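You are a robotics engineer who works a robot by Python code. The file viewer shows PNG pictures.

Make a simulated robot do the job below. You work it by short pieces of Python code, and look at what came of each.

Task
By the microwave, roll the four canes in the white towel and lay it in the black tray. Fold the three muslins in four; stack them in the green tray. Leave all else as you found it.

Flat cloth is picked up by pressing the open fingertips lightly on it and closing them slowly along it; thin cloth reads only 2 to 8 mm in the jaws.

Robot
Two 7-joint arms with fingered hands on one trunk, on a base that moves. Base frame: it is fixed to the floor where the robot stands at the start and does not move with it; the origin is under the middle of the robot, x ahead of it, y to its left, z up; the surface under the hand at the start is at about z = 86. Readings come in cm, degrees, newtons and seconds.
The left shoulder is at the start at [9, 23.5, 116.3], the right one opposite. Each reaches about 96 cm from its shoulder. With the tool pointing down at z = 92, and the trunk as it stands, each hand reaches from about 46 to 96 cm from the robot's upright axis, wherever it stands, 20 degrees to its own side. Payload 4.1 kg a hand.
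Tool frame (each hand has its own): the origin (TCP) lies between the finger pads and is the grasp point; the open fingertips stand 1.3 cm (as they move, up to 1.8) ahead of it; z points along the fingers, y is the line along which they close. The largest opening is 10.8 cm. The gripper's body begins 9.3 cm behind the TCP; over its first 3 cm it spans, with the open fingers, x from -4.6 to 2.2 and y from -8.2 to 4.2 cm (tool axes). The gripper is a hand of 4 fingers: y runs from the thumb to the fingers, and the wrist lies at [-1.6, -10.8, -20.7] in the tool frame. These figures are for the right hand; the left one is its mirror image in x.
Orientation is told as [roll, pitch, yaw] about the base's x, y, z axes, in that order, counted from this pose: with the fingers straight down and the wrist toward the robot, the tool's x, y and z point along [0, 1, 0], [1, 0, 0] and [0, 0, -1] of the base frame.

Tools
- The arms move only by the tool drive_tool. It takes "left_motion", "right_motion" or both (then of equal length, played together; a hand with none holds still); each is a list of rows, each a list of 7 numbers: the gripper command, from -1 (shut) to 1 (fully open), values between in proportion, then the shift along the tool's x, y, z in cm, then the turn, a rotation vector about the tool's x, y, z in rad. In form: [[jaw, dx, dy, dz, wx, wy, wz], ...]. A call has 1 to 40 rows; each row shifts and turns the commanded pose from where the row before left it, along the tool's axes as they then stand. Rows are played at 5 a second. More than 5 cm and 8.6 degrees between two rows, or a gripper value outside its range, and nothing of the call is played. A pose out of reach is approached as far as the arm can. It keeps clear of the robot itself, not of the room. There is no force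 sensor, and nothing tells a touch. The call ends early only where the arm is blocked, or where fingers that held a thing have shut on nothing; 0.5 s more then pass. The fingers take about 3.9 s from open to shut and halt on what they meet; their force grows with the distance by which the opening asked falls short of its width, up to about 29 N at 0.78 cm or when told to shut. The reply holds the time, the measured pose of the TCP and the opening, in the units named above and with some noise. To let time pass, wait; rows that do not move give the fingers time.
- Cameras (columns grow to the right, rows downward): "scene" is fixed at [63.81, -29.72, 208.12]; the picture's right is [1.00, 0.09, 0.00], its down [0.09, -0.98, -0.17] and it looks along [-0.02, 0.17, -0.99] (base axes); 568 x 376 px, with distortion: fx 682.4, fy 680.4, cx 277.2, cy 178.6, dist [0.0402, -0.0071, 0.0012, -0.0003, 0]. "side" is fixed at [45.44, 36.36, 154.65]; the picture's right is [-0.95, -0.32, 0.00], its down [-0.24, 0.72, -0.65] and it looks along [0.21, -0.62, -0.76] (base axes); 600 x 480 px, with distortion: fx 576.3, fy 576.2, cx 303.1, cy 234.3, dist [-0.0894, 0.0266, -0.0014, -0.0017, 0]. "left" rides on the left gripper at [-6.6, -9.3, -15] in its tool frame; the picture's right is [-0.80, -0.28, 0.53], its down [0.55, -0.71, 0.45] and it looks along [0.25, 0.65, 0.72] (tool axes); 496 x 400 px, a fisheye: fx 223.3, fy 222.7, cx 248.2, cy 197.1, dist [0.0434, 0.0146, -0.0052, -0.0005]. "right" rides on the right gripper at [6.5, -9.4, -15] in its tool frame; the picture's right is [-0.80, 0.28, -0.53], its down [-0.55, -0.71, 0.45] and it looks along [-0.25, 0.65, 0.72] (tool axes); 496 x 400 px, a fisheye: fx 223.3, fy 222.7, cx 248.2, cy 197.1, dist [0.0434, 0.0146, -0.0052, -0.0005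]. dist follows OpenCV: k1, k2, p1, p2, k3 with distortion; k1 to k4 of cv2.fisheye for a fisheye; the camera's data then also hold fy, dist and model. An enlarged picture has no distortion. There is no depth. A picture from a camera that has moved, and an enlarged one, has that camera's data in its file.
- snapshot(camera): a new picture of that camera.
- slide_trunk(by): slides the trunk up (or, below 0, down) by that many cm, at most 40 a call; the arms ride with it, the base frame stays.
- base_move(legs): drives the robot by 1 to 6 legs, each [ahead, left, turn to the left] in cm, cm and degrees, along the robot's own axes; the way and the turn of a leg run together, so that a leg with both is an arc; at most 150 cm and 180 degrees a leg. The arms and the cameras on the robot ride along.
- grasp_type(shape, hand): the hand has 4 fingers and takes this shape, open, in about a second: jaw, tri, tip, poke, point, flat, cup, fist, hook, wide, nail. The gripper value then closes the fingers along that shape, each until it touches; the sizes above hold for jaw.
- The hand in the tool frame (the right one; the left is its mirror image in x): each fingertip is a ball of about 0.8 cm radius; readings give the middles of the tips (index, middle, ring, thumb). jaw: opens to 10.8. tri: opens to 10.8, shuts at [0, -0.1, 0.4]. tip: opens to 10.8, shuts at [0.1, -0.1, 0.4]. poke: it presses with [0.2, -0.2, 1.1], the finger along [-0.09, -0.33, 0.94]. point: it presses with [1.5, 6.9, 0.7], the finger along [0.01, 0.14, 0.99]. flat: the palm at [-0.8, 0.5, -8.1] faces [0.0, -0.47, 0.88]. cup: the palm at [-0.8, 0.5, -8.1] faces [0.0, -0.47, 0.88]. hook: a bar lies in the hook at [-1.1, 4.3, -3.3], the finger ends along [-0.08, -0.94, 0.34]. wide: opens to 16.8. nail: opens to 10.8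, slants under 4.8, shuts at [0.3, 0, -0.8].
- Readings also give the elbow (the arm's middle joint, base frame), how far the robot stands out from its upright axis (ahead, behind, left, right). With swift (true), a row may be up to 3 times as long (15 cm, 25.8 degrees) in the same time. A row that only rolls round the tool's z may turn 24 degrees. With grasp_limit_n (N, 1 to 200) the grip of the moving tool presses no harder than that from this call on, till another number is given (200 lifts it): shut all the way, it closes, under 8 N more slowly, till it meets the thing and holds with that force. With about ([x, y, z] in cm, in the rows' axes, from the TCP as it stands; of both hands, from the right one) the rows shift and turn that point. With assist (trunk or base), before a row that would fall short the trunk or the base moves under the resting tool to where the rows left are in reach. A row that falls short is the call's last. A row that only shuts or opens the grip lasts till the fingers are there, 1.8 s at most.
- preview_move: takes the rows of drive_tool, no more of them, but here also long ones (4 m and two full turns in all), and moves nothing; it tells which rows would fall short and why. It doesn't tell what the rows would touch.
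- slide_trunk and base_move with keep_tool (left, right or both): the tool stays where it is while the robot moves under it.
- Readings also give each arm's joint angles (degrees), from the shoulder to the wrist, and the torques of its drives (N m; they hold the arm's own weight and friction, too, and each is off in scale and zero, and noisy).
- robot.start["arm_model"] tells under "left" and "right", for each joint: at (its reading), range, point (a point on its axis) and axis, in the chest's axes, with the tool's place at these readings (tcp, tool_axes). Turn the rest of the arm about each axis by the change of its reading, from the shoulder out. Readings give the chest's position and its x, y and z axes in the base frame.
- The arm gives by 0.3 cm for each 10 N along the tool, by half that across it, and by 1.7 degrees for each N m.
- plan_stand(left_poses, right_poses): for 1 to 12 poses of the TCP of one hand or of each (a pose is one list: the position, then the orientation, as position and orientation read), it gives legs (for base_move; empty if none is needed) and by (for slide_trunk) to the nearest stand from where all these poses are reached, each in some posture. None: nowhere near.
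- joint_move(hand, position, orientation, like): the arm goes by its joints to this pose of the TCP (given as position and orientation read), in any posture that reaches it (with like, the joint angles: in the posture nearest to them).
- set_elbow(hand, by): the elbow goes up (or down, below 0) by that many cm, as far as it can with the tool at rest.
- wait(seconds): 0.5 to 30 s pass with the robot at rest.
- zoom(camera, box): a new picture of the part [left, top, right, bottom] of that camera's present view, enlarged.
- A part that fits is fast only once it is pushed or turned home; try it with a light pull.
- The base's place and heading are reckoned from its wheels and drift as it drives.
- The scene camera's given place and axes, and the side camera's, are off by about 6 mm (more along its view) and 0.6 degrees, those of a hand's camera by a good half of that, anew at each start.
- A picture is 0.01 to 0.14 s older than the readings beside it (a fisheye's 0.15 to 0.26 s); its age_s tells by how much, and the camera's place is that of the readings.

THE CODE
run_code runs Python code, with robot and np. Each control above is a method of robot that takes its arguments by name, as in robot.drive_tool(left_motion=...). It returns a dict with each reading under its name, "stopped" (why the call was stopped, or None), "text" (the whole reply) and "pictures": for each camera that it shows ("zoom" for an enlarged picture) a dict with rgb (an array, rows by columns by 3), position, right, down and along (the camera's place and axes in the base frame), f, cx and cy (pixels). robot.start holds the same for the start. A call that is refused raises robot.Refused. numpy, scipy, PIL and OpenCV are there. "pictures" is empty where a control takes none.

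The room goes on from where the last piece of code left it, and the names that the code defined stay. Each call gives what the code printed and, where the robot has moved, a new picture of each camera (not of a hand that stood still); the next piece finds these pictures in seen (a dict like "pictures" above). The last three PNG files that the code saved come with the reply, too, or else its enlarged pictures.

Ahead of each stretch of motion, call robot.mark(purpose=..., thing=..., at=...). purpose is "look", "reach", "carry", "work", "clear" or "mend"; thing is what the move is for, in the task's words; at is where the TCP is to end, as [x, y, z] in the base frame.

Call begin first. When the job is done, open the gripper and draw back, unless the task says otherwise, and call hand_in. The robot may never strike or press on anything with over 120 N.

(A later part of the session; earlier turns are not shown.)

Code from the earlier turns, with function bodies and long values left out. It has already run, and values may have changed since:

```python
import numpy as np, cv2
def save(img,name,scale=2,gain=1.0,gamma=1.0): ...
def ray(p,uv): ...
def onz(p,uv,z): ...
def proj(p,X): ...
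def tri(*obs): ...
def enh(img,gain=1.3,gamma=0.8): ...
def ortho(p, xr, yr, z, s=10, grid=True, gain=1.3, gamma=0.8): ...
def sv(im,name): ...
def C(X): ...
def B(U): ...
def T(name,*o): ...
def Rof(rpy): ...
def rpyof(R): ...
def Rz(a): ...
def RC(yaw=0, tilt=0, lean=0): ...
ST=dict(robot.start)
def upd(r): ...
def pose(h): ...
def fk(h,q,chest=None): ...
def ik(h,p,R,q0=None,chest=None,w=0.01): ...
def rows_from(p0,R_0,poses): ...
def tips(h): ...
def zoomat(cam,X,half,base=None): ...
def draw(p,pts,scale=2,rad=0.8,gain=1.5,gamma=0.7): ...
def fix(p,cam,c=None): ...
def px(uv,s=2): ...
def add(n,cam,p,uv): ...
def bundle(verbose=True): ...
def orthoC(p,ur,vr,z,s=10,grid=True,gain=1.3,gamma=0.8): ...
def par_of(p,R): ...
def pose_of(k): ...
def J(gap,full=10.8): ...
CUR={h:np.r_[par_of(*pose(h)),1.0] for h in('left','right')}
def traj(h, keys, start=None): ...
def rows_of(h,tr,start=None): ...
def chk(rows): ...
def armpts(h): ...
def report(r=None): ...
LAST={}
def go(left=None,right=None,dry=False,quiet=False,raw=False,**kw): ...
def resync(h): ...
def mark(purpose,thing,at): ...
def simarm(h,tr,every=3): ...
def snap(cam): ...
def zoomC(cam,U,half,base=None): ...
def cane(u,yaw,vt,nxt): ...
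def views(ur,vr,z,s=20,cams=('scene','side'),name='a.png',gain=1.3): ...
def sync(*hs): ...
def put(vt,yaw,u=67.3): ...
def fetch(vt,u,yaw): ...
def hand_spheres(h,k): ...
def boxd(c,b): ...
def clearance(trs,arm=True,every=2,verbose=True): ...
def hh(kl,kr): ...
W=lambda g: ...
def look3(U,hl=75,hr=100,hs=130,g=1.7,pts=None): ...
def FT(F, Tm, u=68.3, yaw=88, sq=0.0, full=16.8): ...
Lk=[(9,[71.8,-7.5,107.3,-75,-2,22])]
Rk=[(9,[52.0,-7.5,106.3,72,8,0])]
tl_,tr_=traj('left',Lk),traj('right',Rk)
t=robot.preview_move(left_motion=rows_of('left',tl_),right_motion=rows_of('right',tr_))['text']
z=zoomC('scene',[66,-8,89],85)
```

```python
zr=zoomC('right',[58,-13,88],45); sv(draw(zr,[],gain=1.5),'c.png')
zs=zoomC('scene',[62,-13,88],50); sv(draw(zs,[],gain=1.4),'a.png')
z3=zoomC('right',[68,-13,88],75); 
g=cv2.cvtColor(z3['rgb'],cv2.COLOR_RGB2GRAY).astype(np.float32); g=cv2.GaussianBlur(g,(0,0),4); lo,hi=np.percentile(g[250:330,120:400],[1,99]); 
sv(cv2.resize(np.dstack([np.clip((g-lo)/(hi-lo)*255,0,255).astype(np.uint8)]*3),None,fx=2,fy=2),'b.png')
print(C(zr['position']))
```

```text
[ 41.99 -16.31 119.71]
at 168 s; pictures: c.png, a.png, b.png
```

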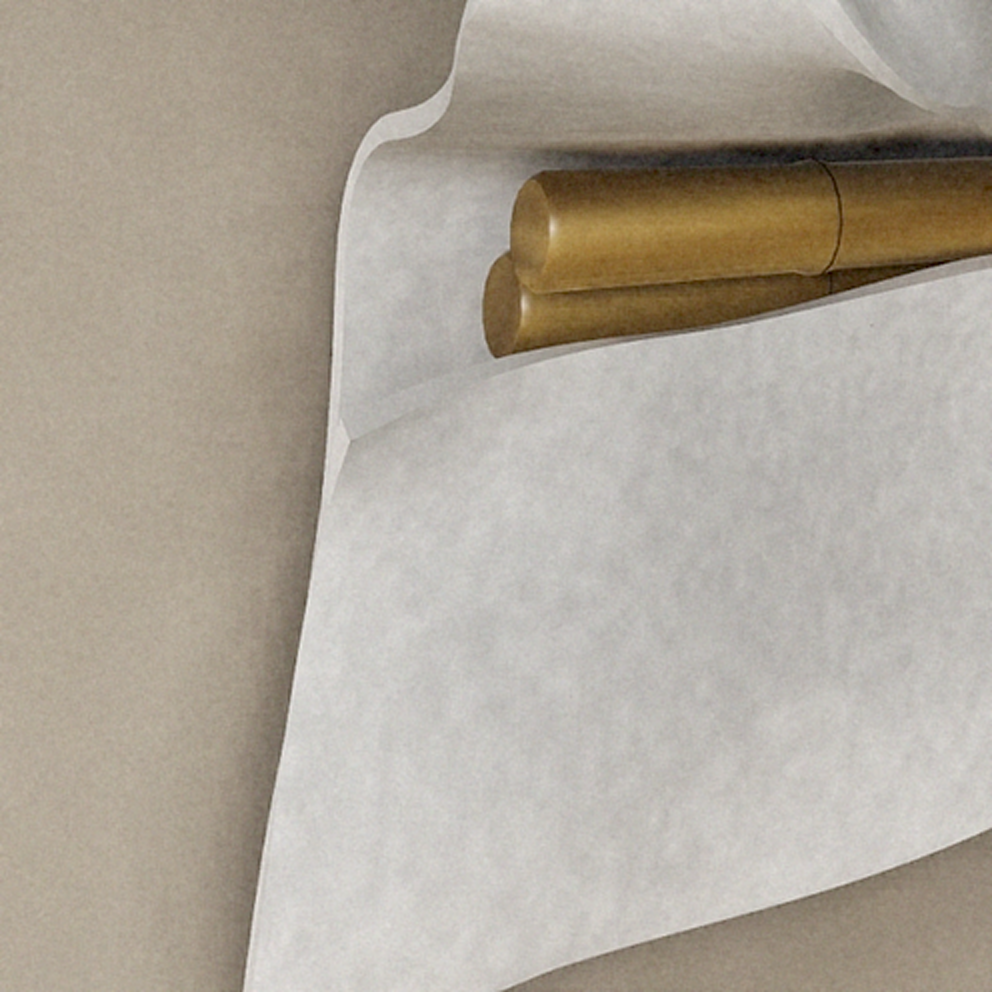

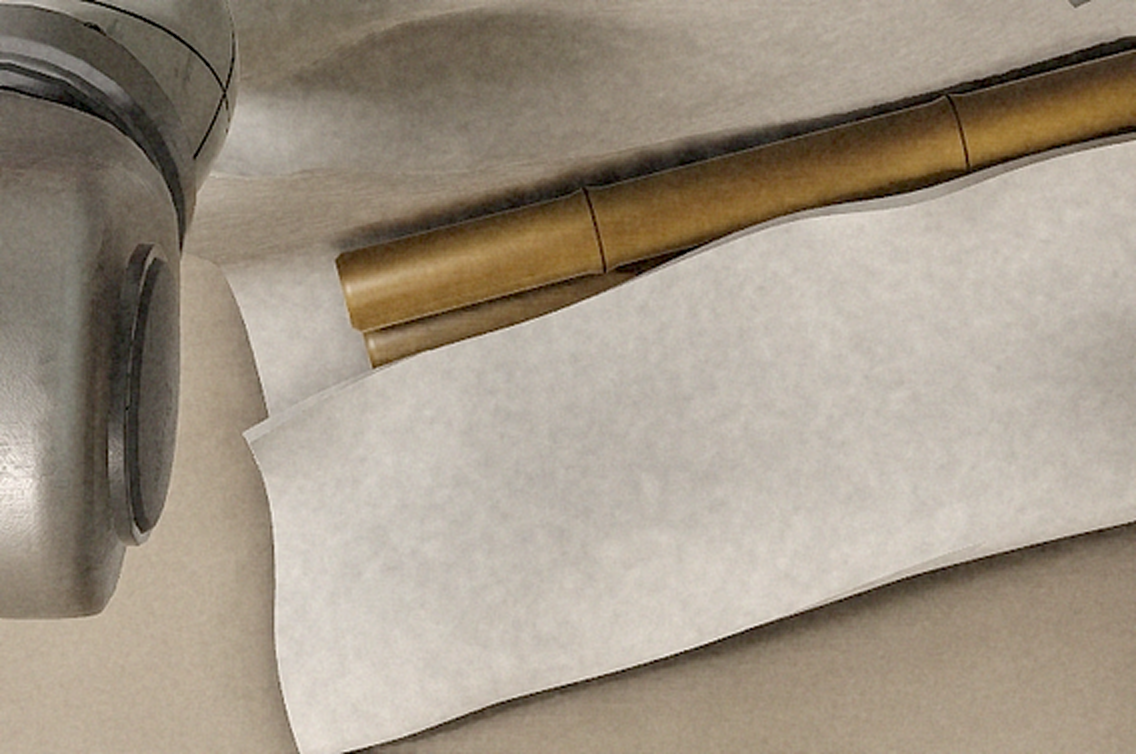

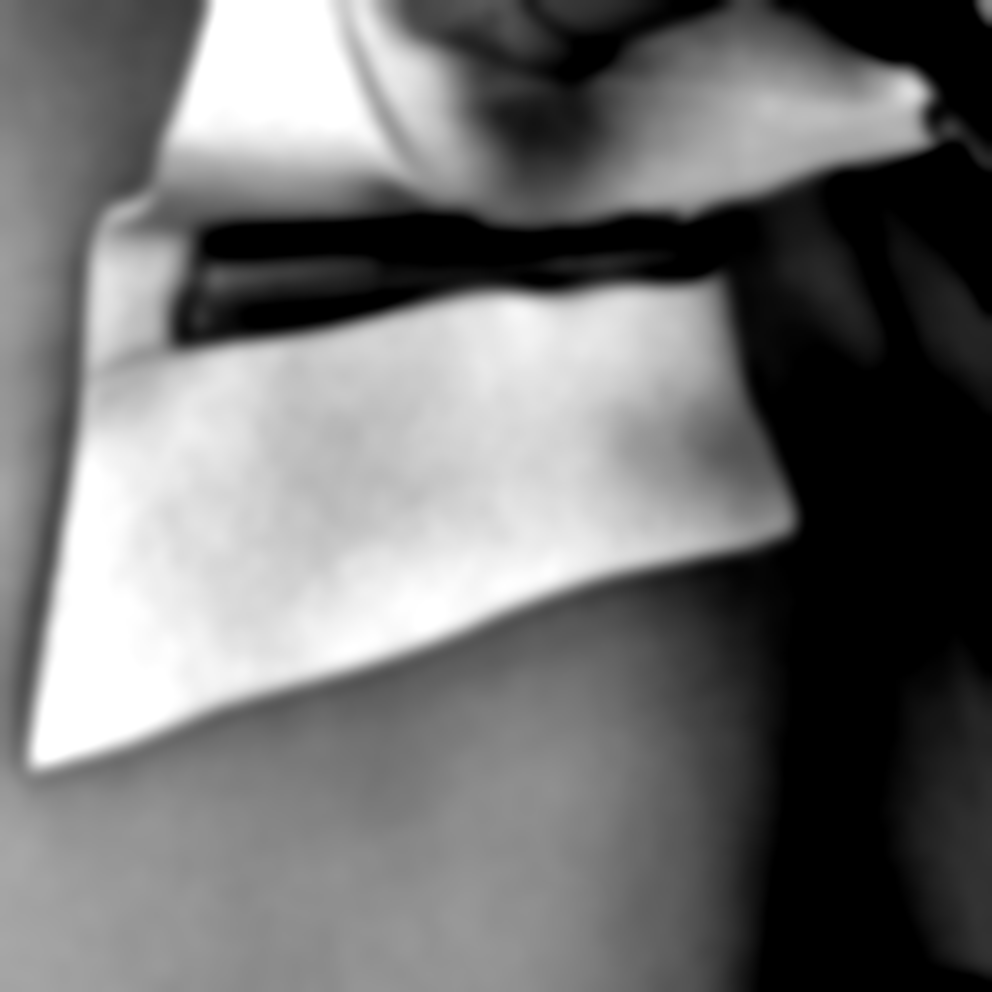

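```python
T('cane1 end',(zr,px((531,230))),(zs,px((347,293))))
T('cane2 end',(zr,px((502,306))),(zs,px((371,350))))
T('flap corner',(zr,px((345,432))),(zs,px((247,436))))
T('node1 top',(zr,px((841,215))),(zs,px((598,232))))
print(C(onz(zr,px((365,150)),86.4)))
```

```text
cane1 end [57.82  3.55 89.13] ctr [ 57.02 -10.24  89.13] [0.09, 0.09]
cane2 end [58.43  2.73 87.21] ctr [ 57.41 -11.19  87.21] [0.12, 0.12]
flap corner [ 5.570e+01 -3.000e-02  8.843e+01] ctr [ 54.11 -13.22  88.43] [0.04, 0.04]
node1 top [63.7   5.28 90.37] ctr [63.14 -9.96 90.37] [0.18, 0.18]
[[54.75 -8.41 86.4 ]]
at 168 s; pictures: none, as the robot has not moved
```

```python
Lk=[(7,[72.2,-1.5,104.5,-75,0,22]),(7,[74.3,5.5,98.0,-75,3,22]),(7,[77.6,12.3,88.6,-75,5,21])]
Rk=[(7,[52.3,-2,103.5,70,5,0]),(7,[53.8,4.0,97.5,66,2,0]),(7,[55.5,8.5,92.0,62,0,0])]
tl_,tr_=traj('left',Lk),traj('right',Rk); clearance({'left':tl_,'right':tr_},every=1)
t=robot.preview_move(left_motion=rows_of('left',tl_),right_motion=rows_of('right',tr_))['text']; print(t); assert 'every row' in t
mark('mend','white towel',[77.6,12.3,88.6])
go(left=Lk,right=Rk)
z=zoomC('right',[62,-8,88],110); sv(draw(z,[],gain=1.5),'c.png'); LAST['zr']=z
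z=zoomC('left',[70,-5,88],110); sv(draw(z,[],gain=1.7),'a.png')
views((46,90),(-30,15),87.5,14,name='b.png')
```

```text
close: {('left', 'shelf'): (1.1, 14, 0), ('left', 'btray'): (2.3, 12, 0), ('left', 'gtray'): (3.1, 20, 9)} hands (3.5, 0, (np.int64(10), np.int64(0)))
every row is in reach
left fingertips at the last pose, as now bent (base frame): [[72.4, 29.1, 88.0], [74.0, 29.9, 88.6], [75.0, 31.3, 89.6], [72.2, 30.9, 88.3]]
right fingertips at the last pose, as now bent (base frame): [[51.0, 22.7, 91.4], [53.1, 22.2, 91.5], [54.6, 21.1, 91.9], [51.6, 21.3, 91.8]]
t 172.6 wall 37.5 stopped None
left [ 77.2  12.2  88.7 -75.3   5.   20.4] err [-0.37 -0.08  0.14 -0.3   0.   -0.6 ] gap 0.1 elbow [ 42.  46. 108.] q [49.1, 66.0, -50.6, 103.5, 72.6, -43.5, -20.8]
right [55.8  8.6 91.8 62.3 -0.   0.4] err [ 0.3   0.1  -0.23  0.3  -0.    0.4 ] gap 0.19 elbow [ 40. -34. 112.] q [81.9, 20.2, -75.8, 105.0, 65.2, -54.9, 29.8]
at 173 s; pictures: scene, right, left, side, c.png, a.png, b.png
```

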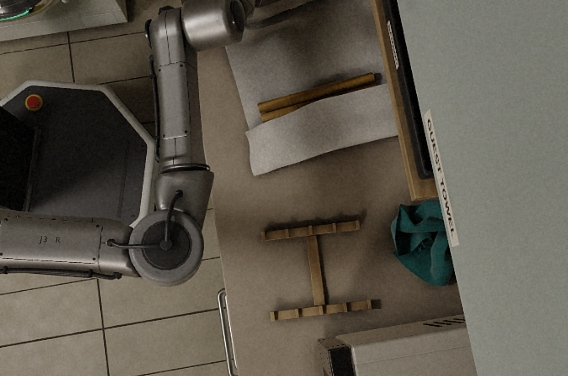

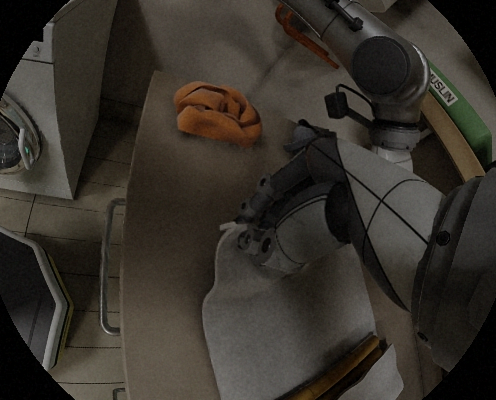

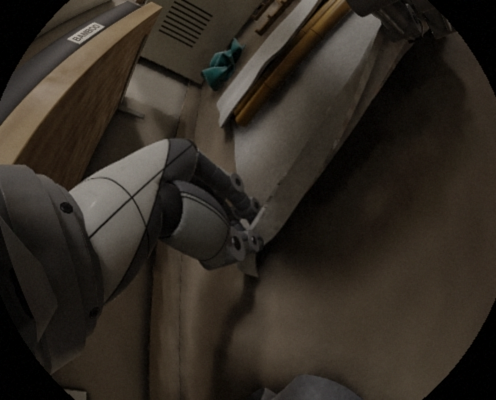

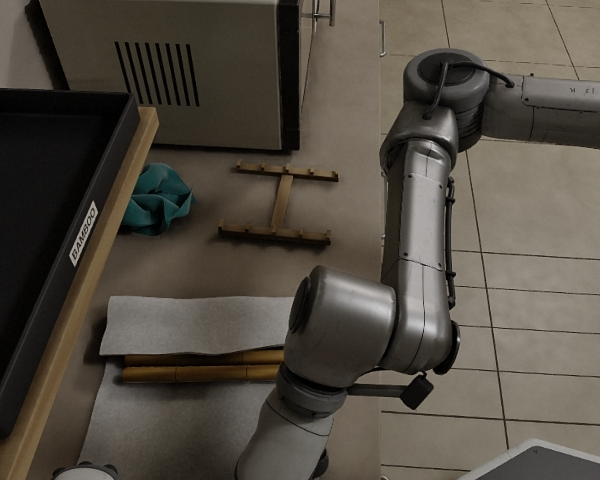

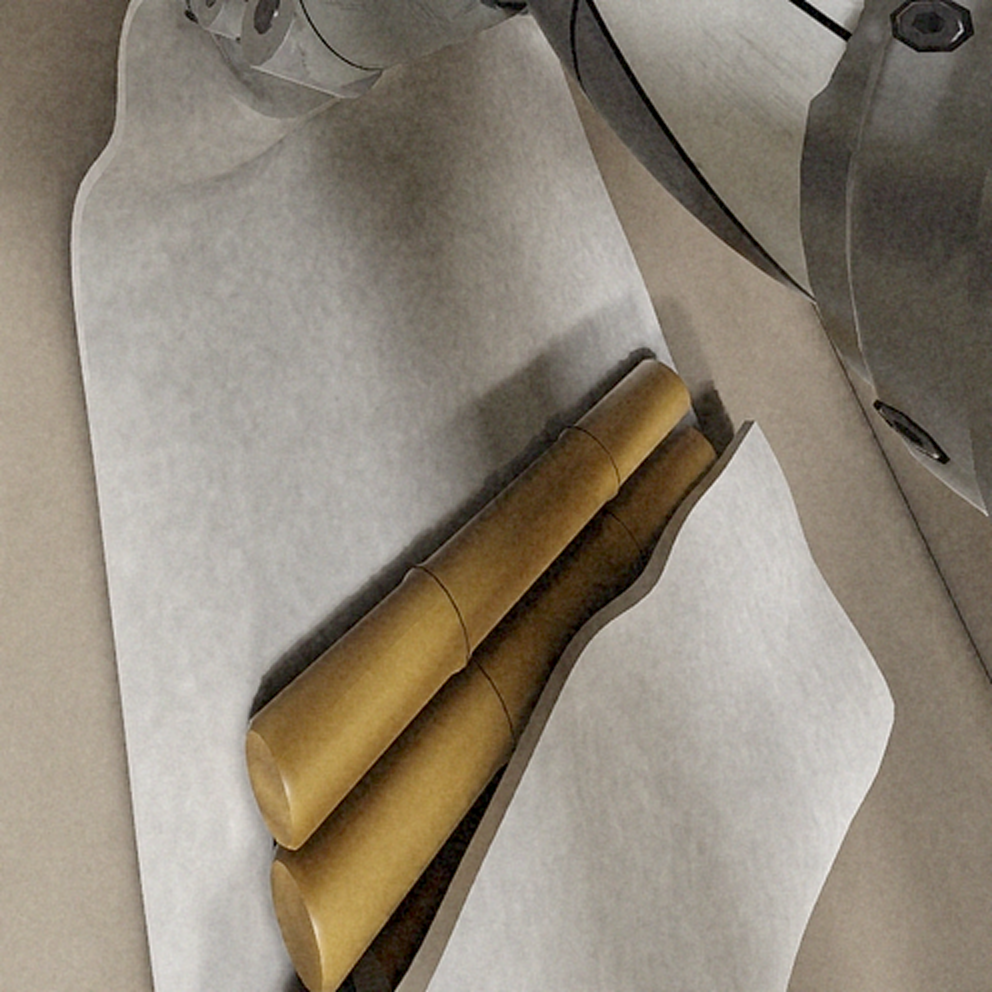

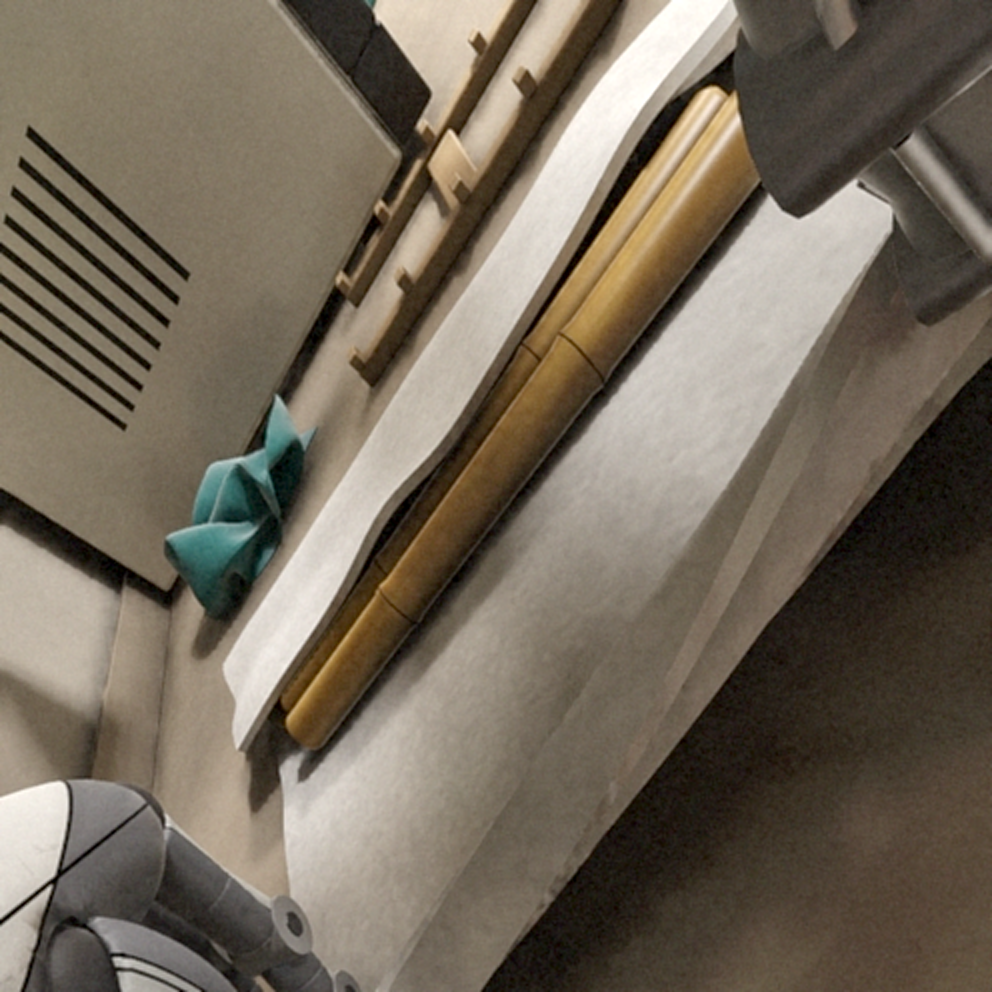

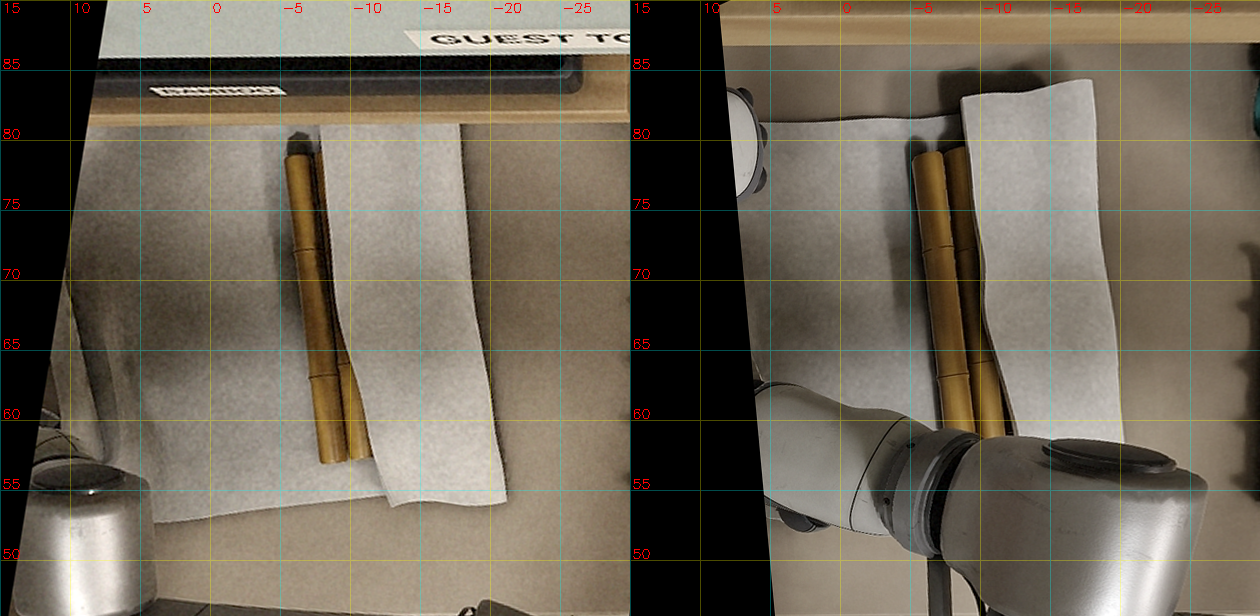

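```python
Rk=[(4,[56.3,10.6,88.0,62,0,0]),(4,[None,None,None,None,None,None,J(2.6)]),(3,[56.8,9.3,92,58,0,1,J(3.5)]),(12,[67.8,-20.3,93,3,1,9,1.0]),(4,[68.2,-21.0,87.5,0,1,10])]
tr_=traj('right',Rk); clearance({'right':tr_},every=1); print(chk(rows_of('right',tr_)))
t=robot.preview_move(right_motion=rows_of('right',tr_))['text']; print(t); assert 'every row' in t
mark('mend','white towel',[68.2,-21,87.5])
go(right=Rk)
print(C(tips('right')).round(1))
z=zoomC('right',[68,-14,88],120); sv(draw(z,tips('right'),gain=1.5),'c.png'); LAST['zr']=z
views((46,90),(-30,15),87.5,14,name='b.png')
```

```text
close: {} hands (5.3, 8, (np.int64(10), np.int64(0)))
(np.float64(3.68), np.float64(6.16))
every row is in reach
right fingertips at the last pose, as now bent (base frame): [[71.8, -2.8, 87.0], [72.4, -4.9, 86.7], [73.1, -6.7, 86.5], [70.9, -4.1, 87.2]]
t 179.5 wall 57.2 stopped None
left [ 77.6  12.4  88.7 -75.2   4.9  20.9] err [-0.03  0.12  0.11 -0.2  -0.1  -0.1 ] gap 0.05 elbow [ 42.  46. 108.] q [49.2, 66.0, -50.6, 103.0, 72.5, -43.3, -21.3]
right [ 68.  -20.9  87.4  -0.2   0.8  10. ] err [-0.16  0.08 -0.13 -0.2  -0.2   0.  ] gap 10.58 elbow [ 31. -49. 107.] q [65.9, 42.3, -70.2, 102.0, 44.8, -60.5, 70.2]
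[[ 74.2 -20.   87.3]
 [ 74.2 -21.7  86.9]
 [ 74.2 -23.7  86.8]
 [ 61.9 -21.6  87. ]]
at 180 s; pictures: scene, right, side, c.png, b.png
```

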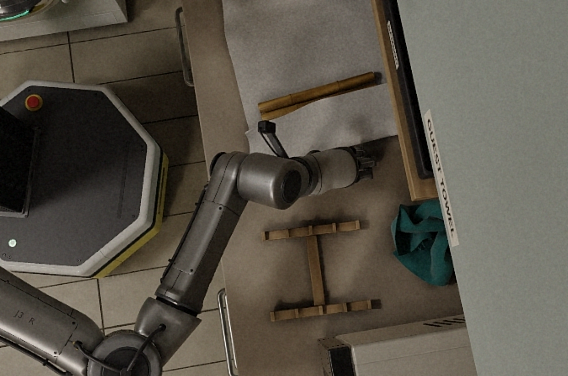

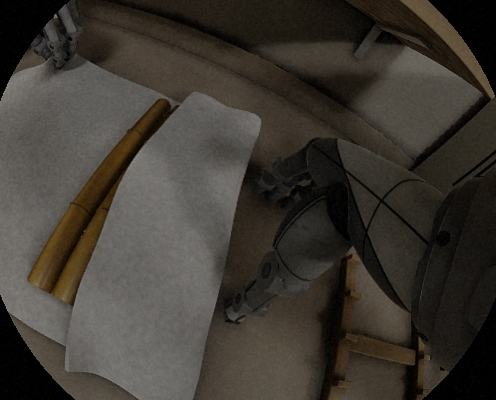

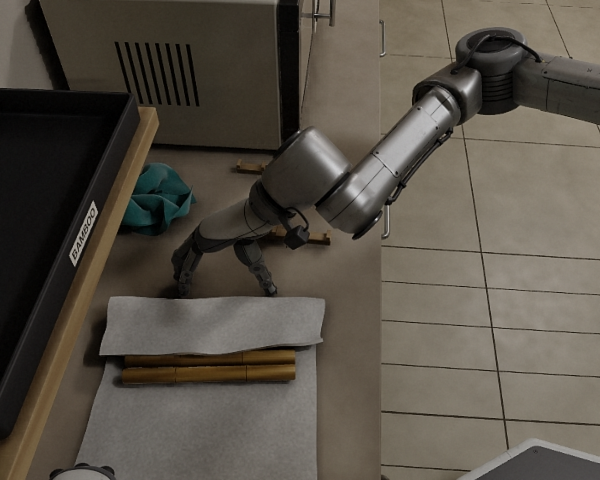

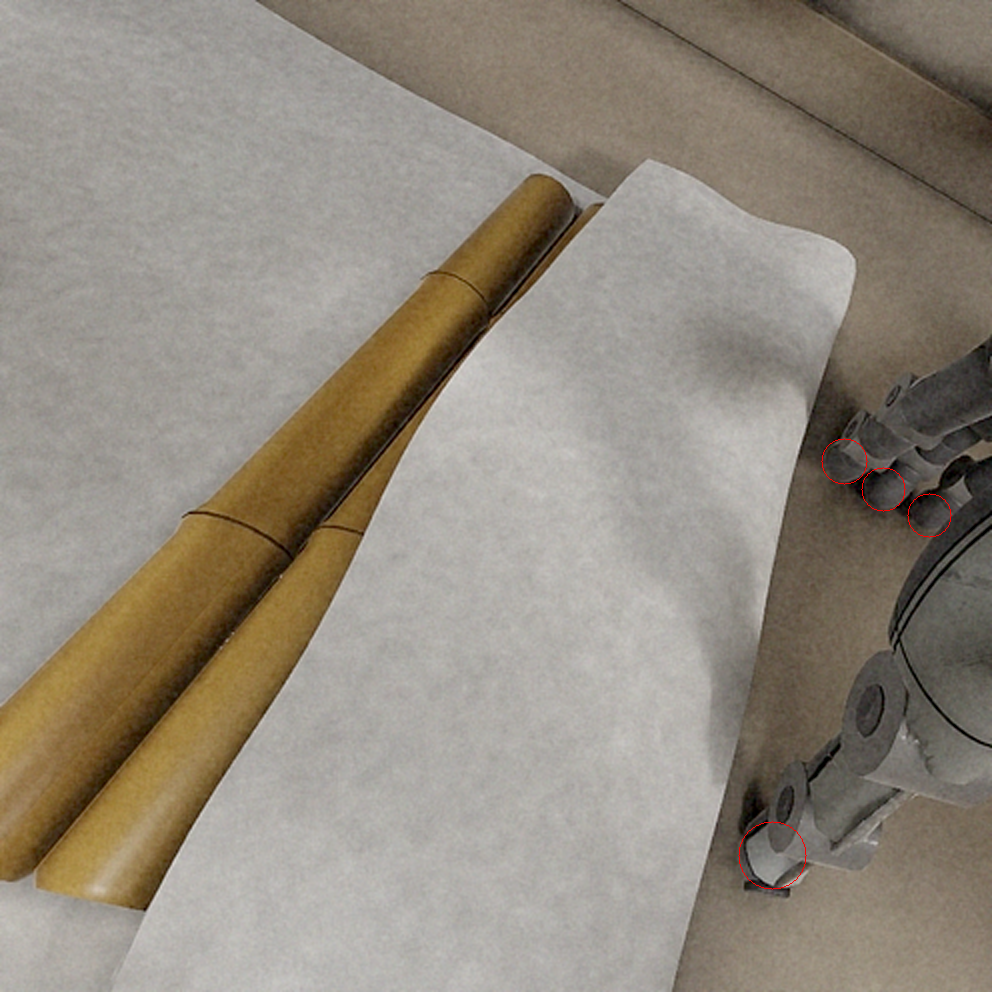

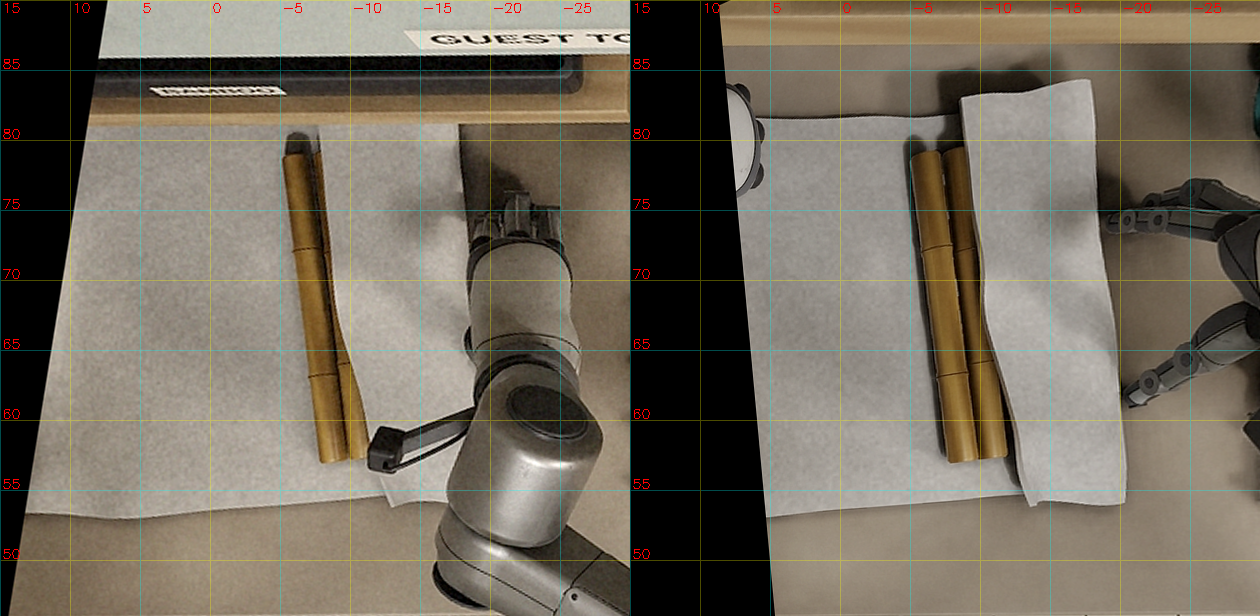

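```python
mark('work','white towel',[68.0,-16.2,88.9])
go(right=[(4,[68.1,-18.7,87.8,0,1,10]),(5,[68.0,-16.2,88.9,-0.5,1,8])])
print(C(tips('right')).round(1))
z=zoomC('right',[66,-10,88],140); sv(draw(z,tips('right'),gain=1.5),'c.png'); LAST['zr']=z
z=zoomC('left',[70,-8,88],90); sv(draw(z,tips('right'),gain=1.7),'a.png')
views((46,90),(-30,15),87.5,14,name='b.png')
```

```text
t 182.6 wall 23.9 stopped None
left [ 77.6  12.4  88.6 -75.2   4.9  20.9] err [ 0.    0.09  0.03 -0.2  -0.1  -0.1 ] gap 0.05 elbow [ 42.  46. 108.] q [49.2, 65.9, -50.6, 103.0, 72.4, -43.3, -21.2]
right [ 67.9 -16.3  88.6  -0.5   0.7   8.4] err [-0.11 -0.05 -0.27 -0.   -0.3   0.4 ] gap 10.37 elbow [ 34. -46. 107.] q [68.4, 37.3, -70.6, 102.4, 43.1, -66.5, 74.1]
[[ 74.  -15.3  88.5]
 [ 74.  -17.2  88.2]
 [ 74.  -19.1  88.2]
 [ 61.8 -16.9  88.2]]
at 183 s; pictures: scene, right, side, c.png, a.png, b.png
```

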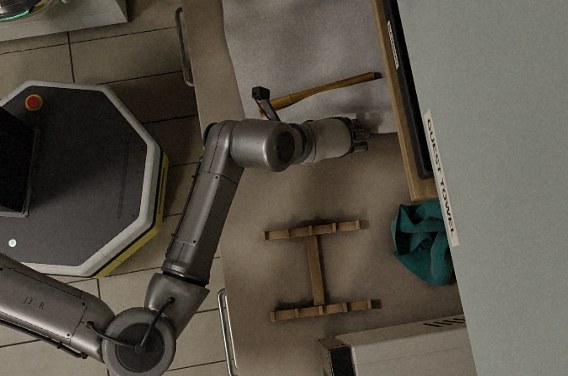

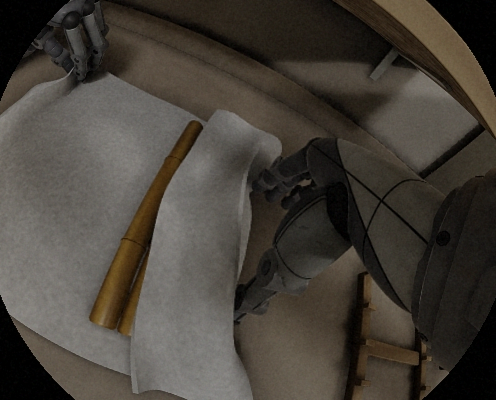

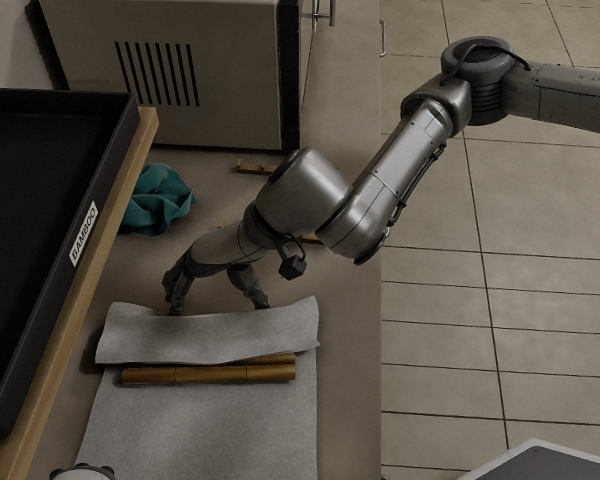

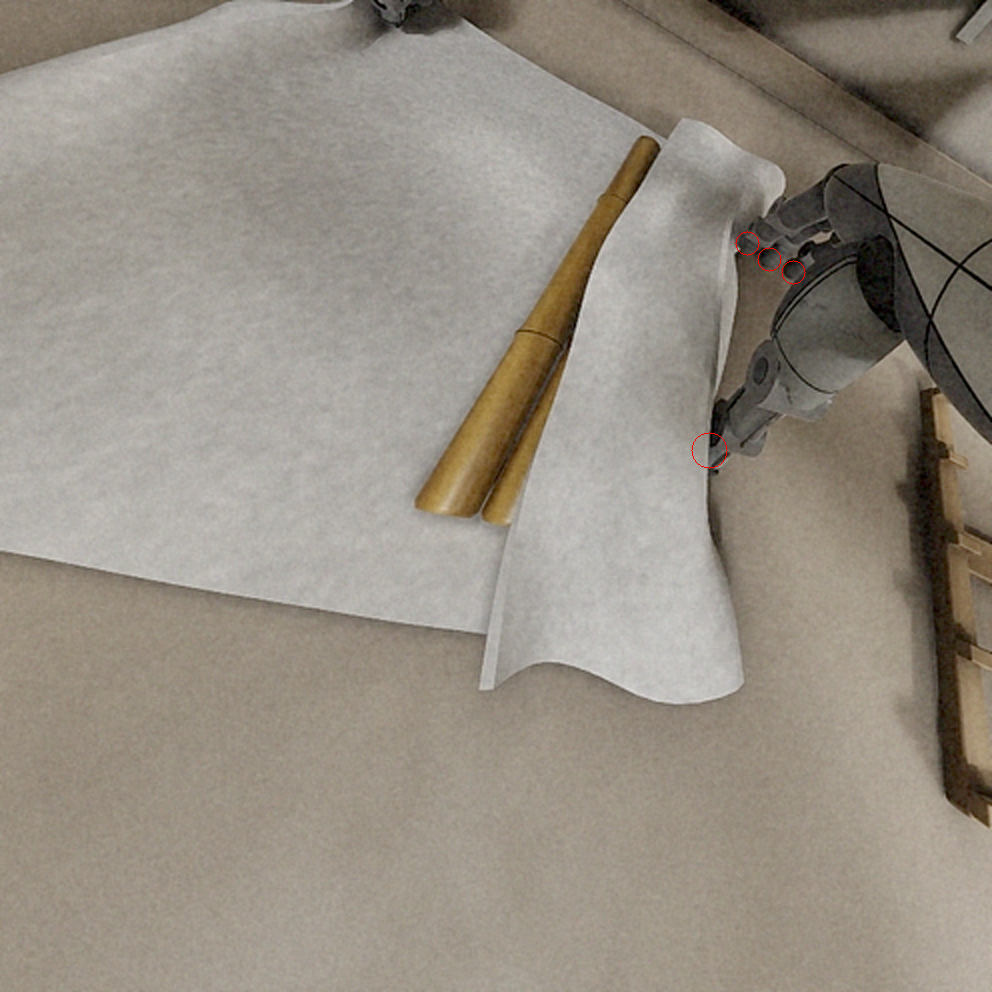

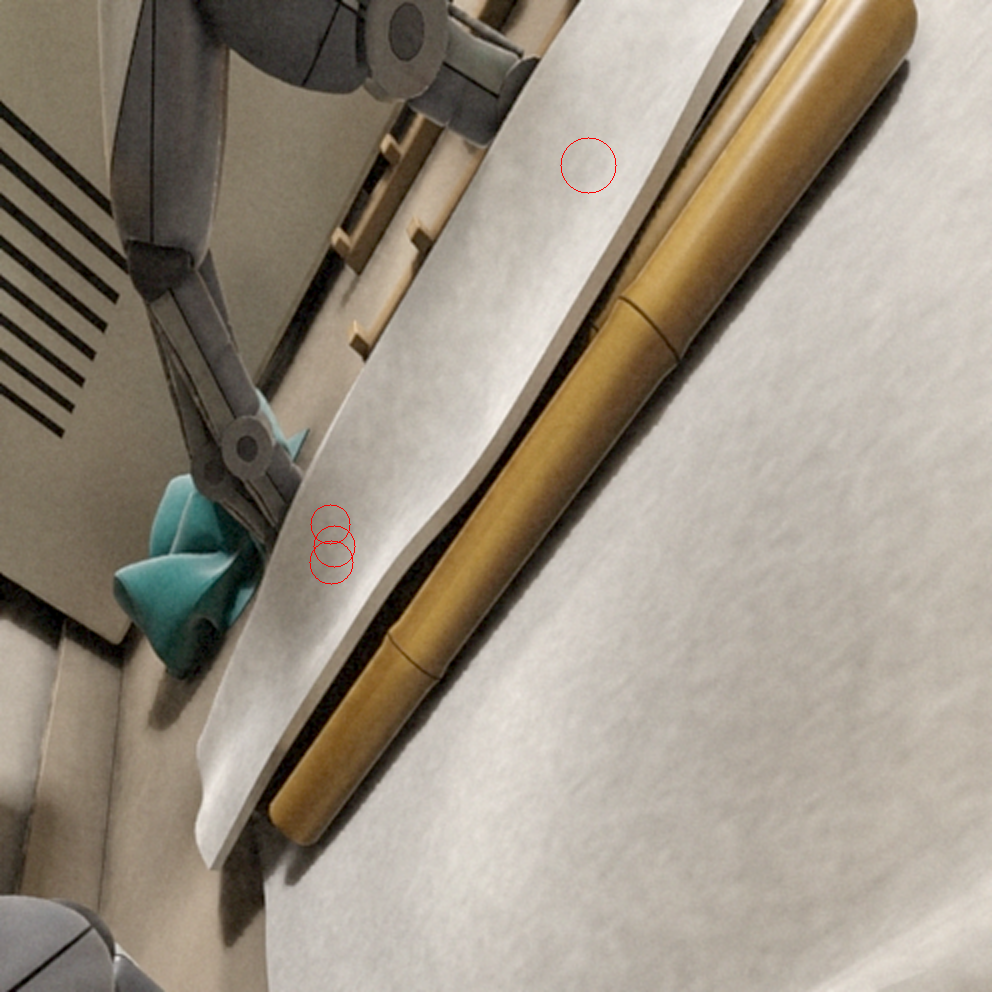

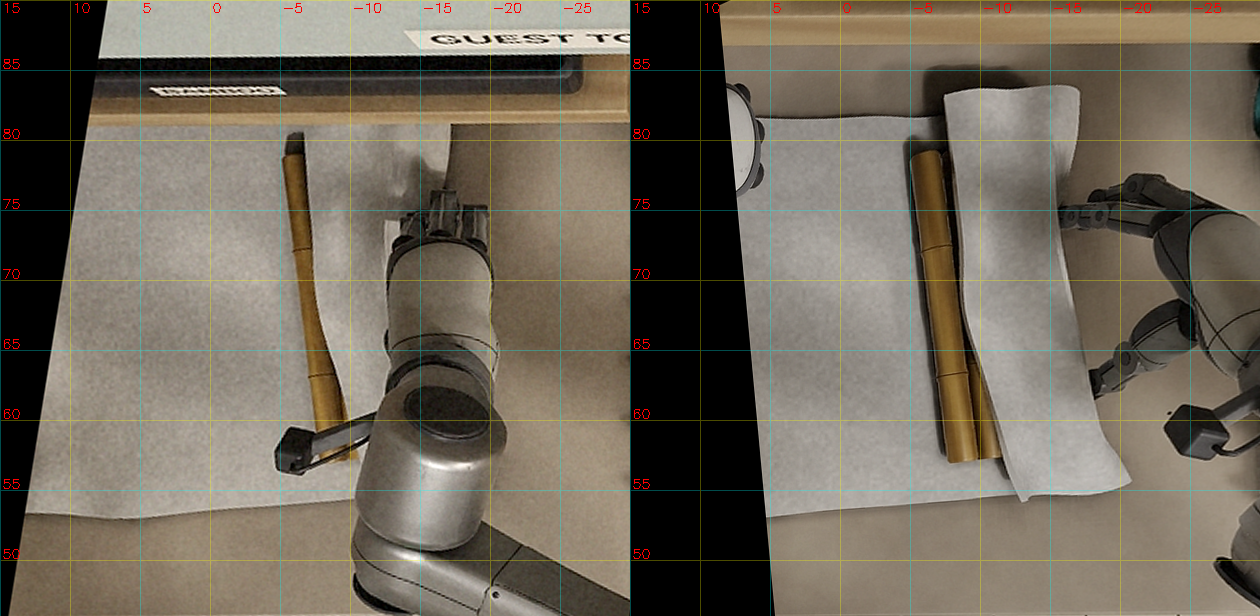

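```python
sync('right'); CUR['right'][6]=1
mark('work','white towel',[67.6,-11.2,90.3])
go(right=[(4,[67.8,-14.5,90.0,-0.7,1,7]),(5,[67.6,-11.2,90.3,-1,1,6])])
print(C(tips('right')).round(1))
z=zoomC('right',[66,-8,88],140); sv(draw(z,tips('right'),gain=1.5),'c.png'); LAST['zr']=z
z=zoomC('left',[70,-8,88],90); sv(draw(z,tips('right'),gain=1.7),'a.png')
views((46,90),(-30,15),87.5,14,name='b.png')
```

```text
t 184.8 wall 20.3 stopped None
left [ 77.6  12.4  88.6 -75.2   4.9  20.9] err [ 0.01  0.1   0.03 -0.2  -0.1  -0.1 ] gap 0.05 elbow [ 42.  46. 108.] q [49.2, 65.9, -50.6, 103.0, 72.3, -43.3, -21.2]
right [ 67.7 -11.1  90.3  -1.1   1.1   5.6] err [ 0.07  0.06  0.02 -0.1   0.1  -0.4 ] gap 10.37 elbow [ 36. -43. 108.] q [72.5, 31.4, -72.2, 101.8, 41.9, -72.8, 78.2]
[[ 73.8 -10.3  90.2]
 [ 73.8 -12.2  90. ]
 [ 73.8 -14.1  90. ]
 [ 61.6 -11.7  89.9]]
at 185 s; pictures: scene, right, side, c.png, a.png, b.png
```

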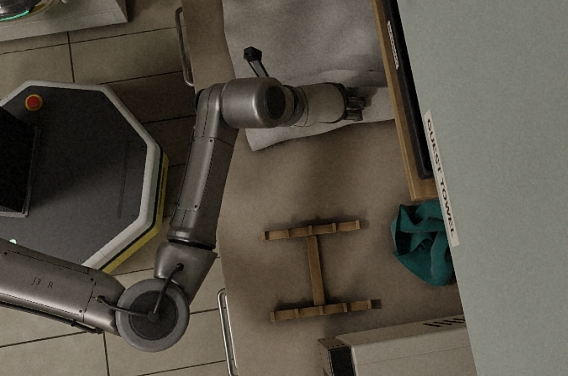

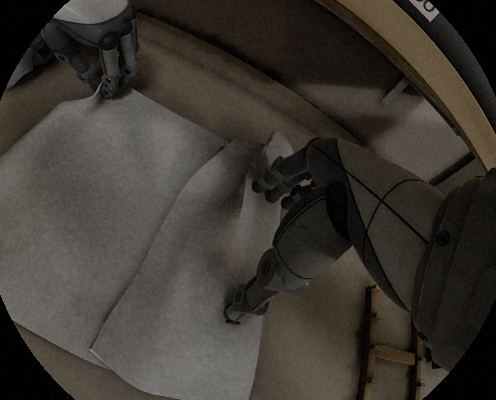

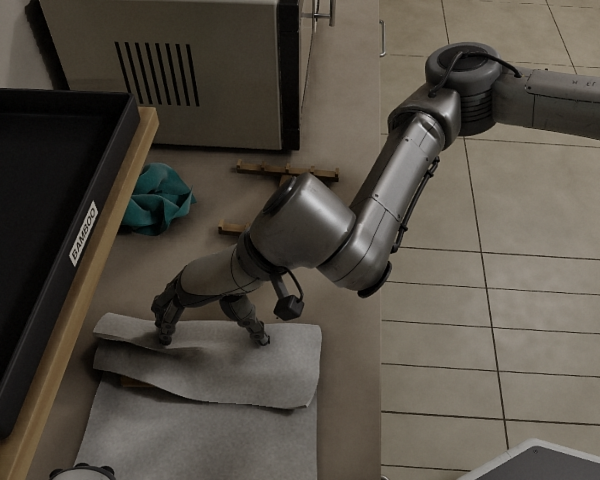

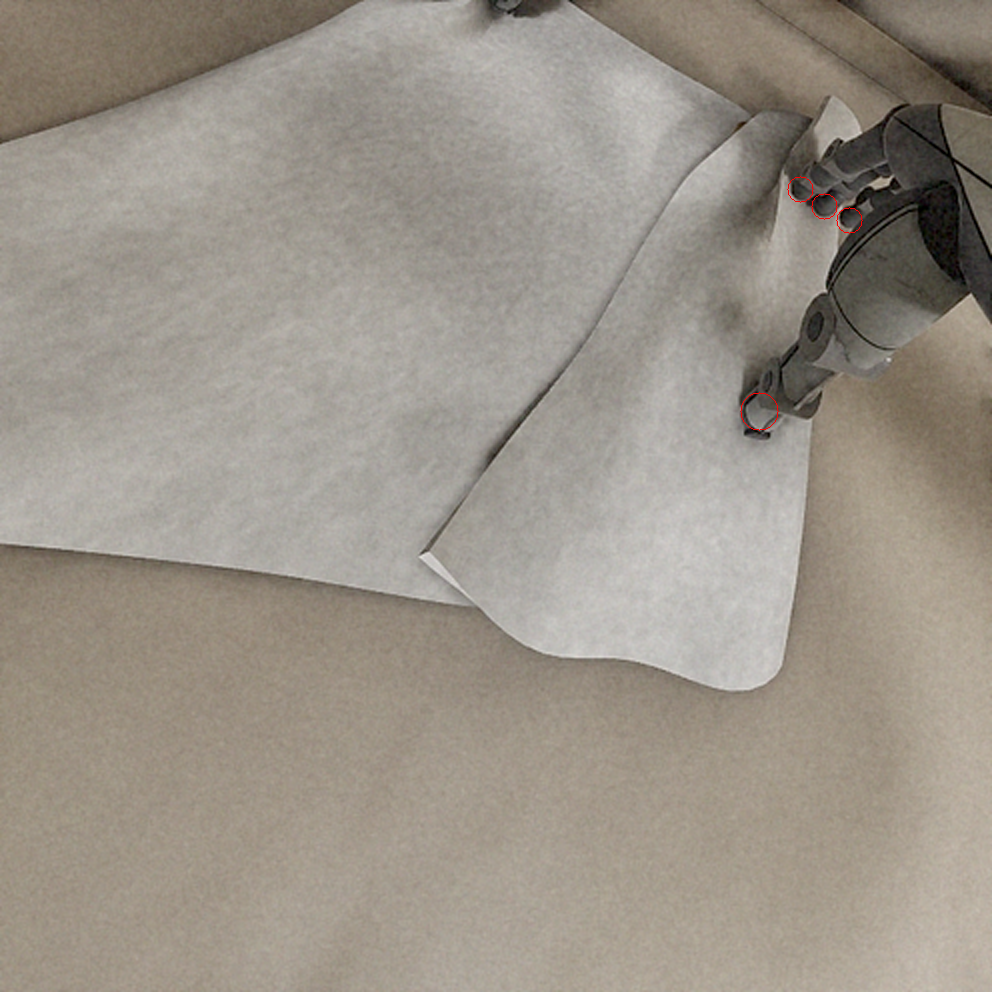

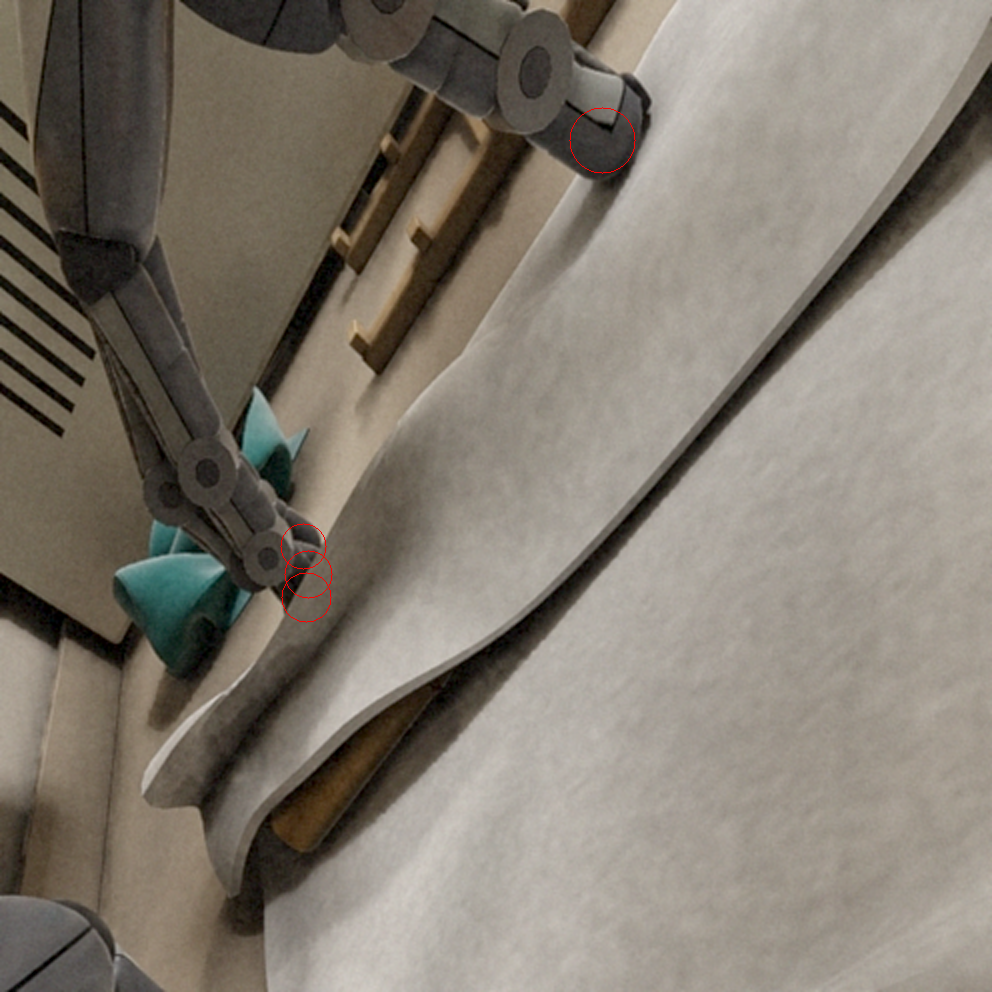

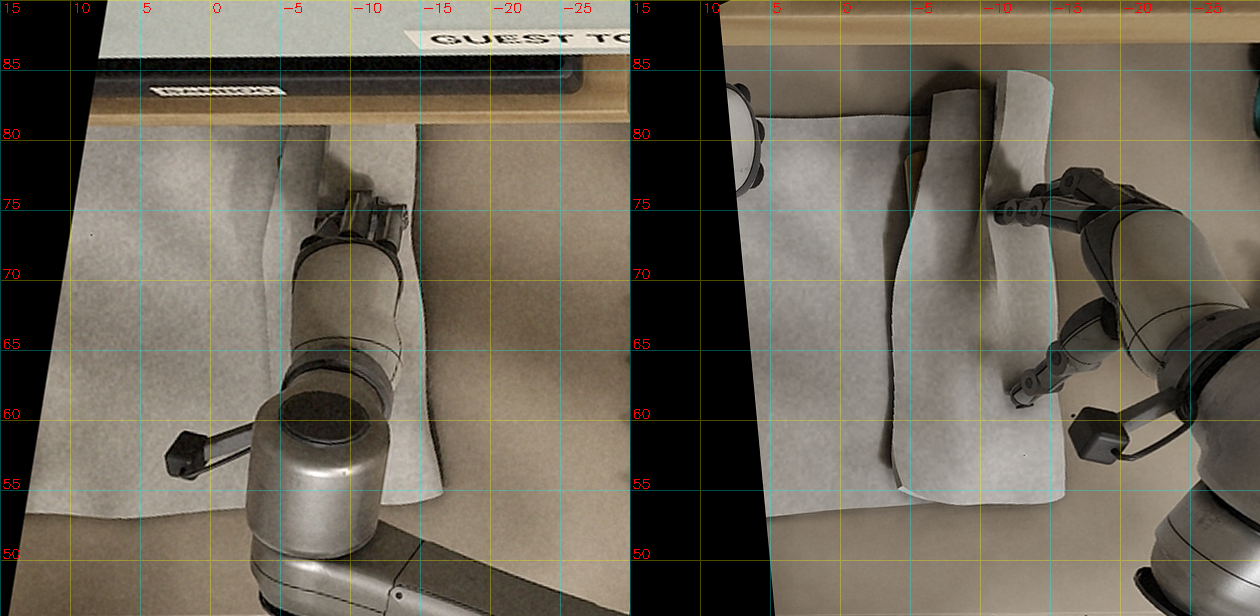

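```python
z=zoomC('right',[60,12,86.4],90); sv(np.hstack([orthoC(z,(48,86),(0,24),86.4,22,gain=1.7)]),'c.png')
z=zoomC('left',[70,12,87],130); sv(draw(z,tips('left'),gain=1.9),'a.png')
z=zoomC('right',[77,12,88],35); sv(draw(z,tips('left'),gain=1.9),'b.png')
print(ST['left_fingertips'])
```

```text
[[-0.9, 1.09, 0.51], [0.95, 1.12, 0.57], [2.76, 0.22, 0.01], [-0.27, -0.45, 0.21]]
at 185 s; pictures: c.png, a.png, b.png
```

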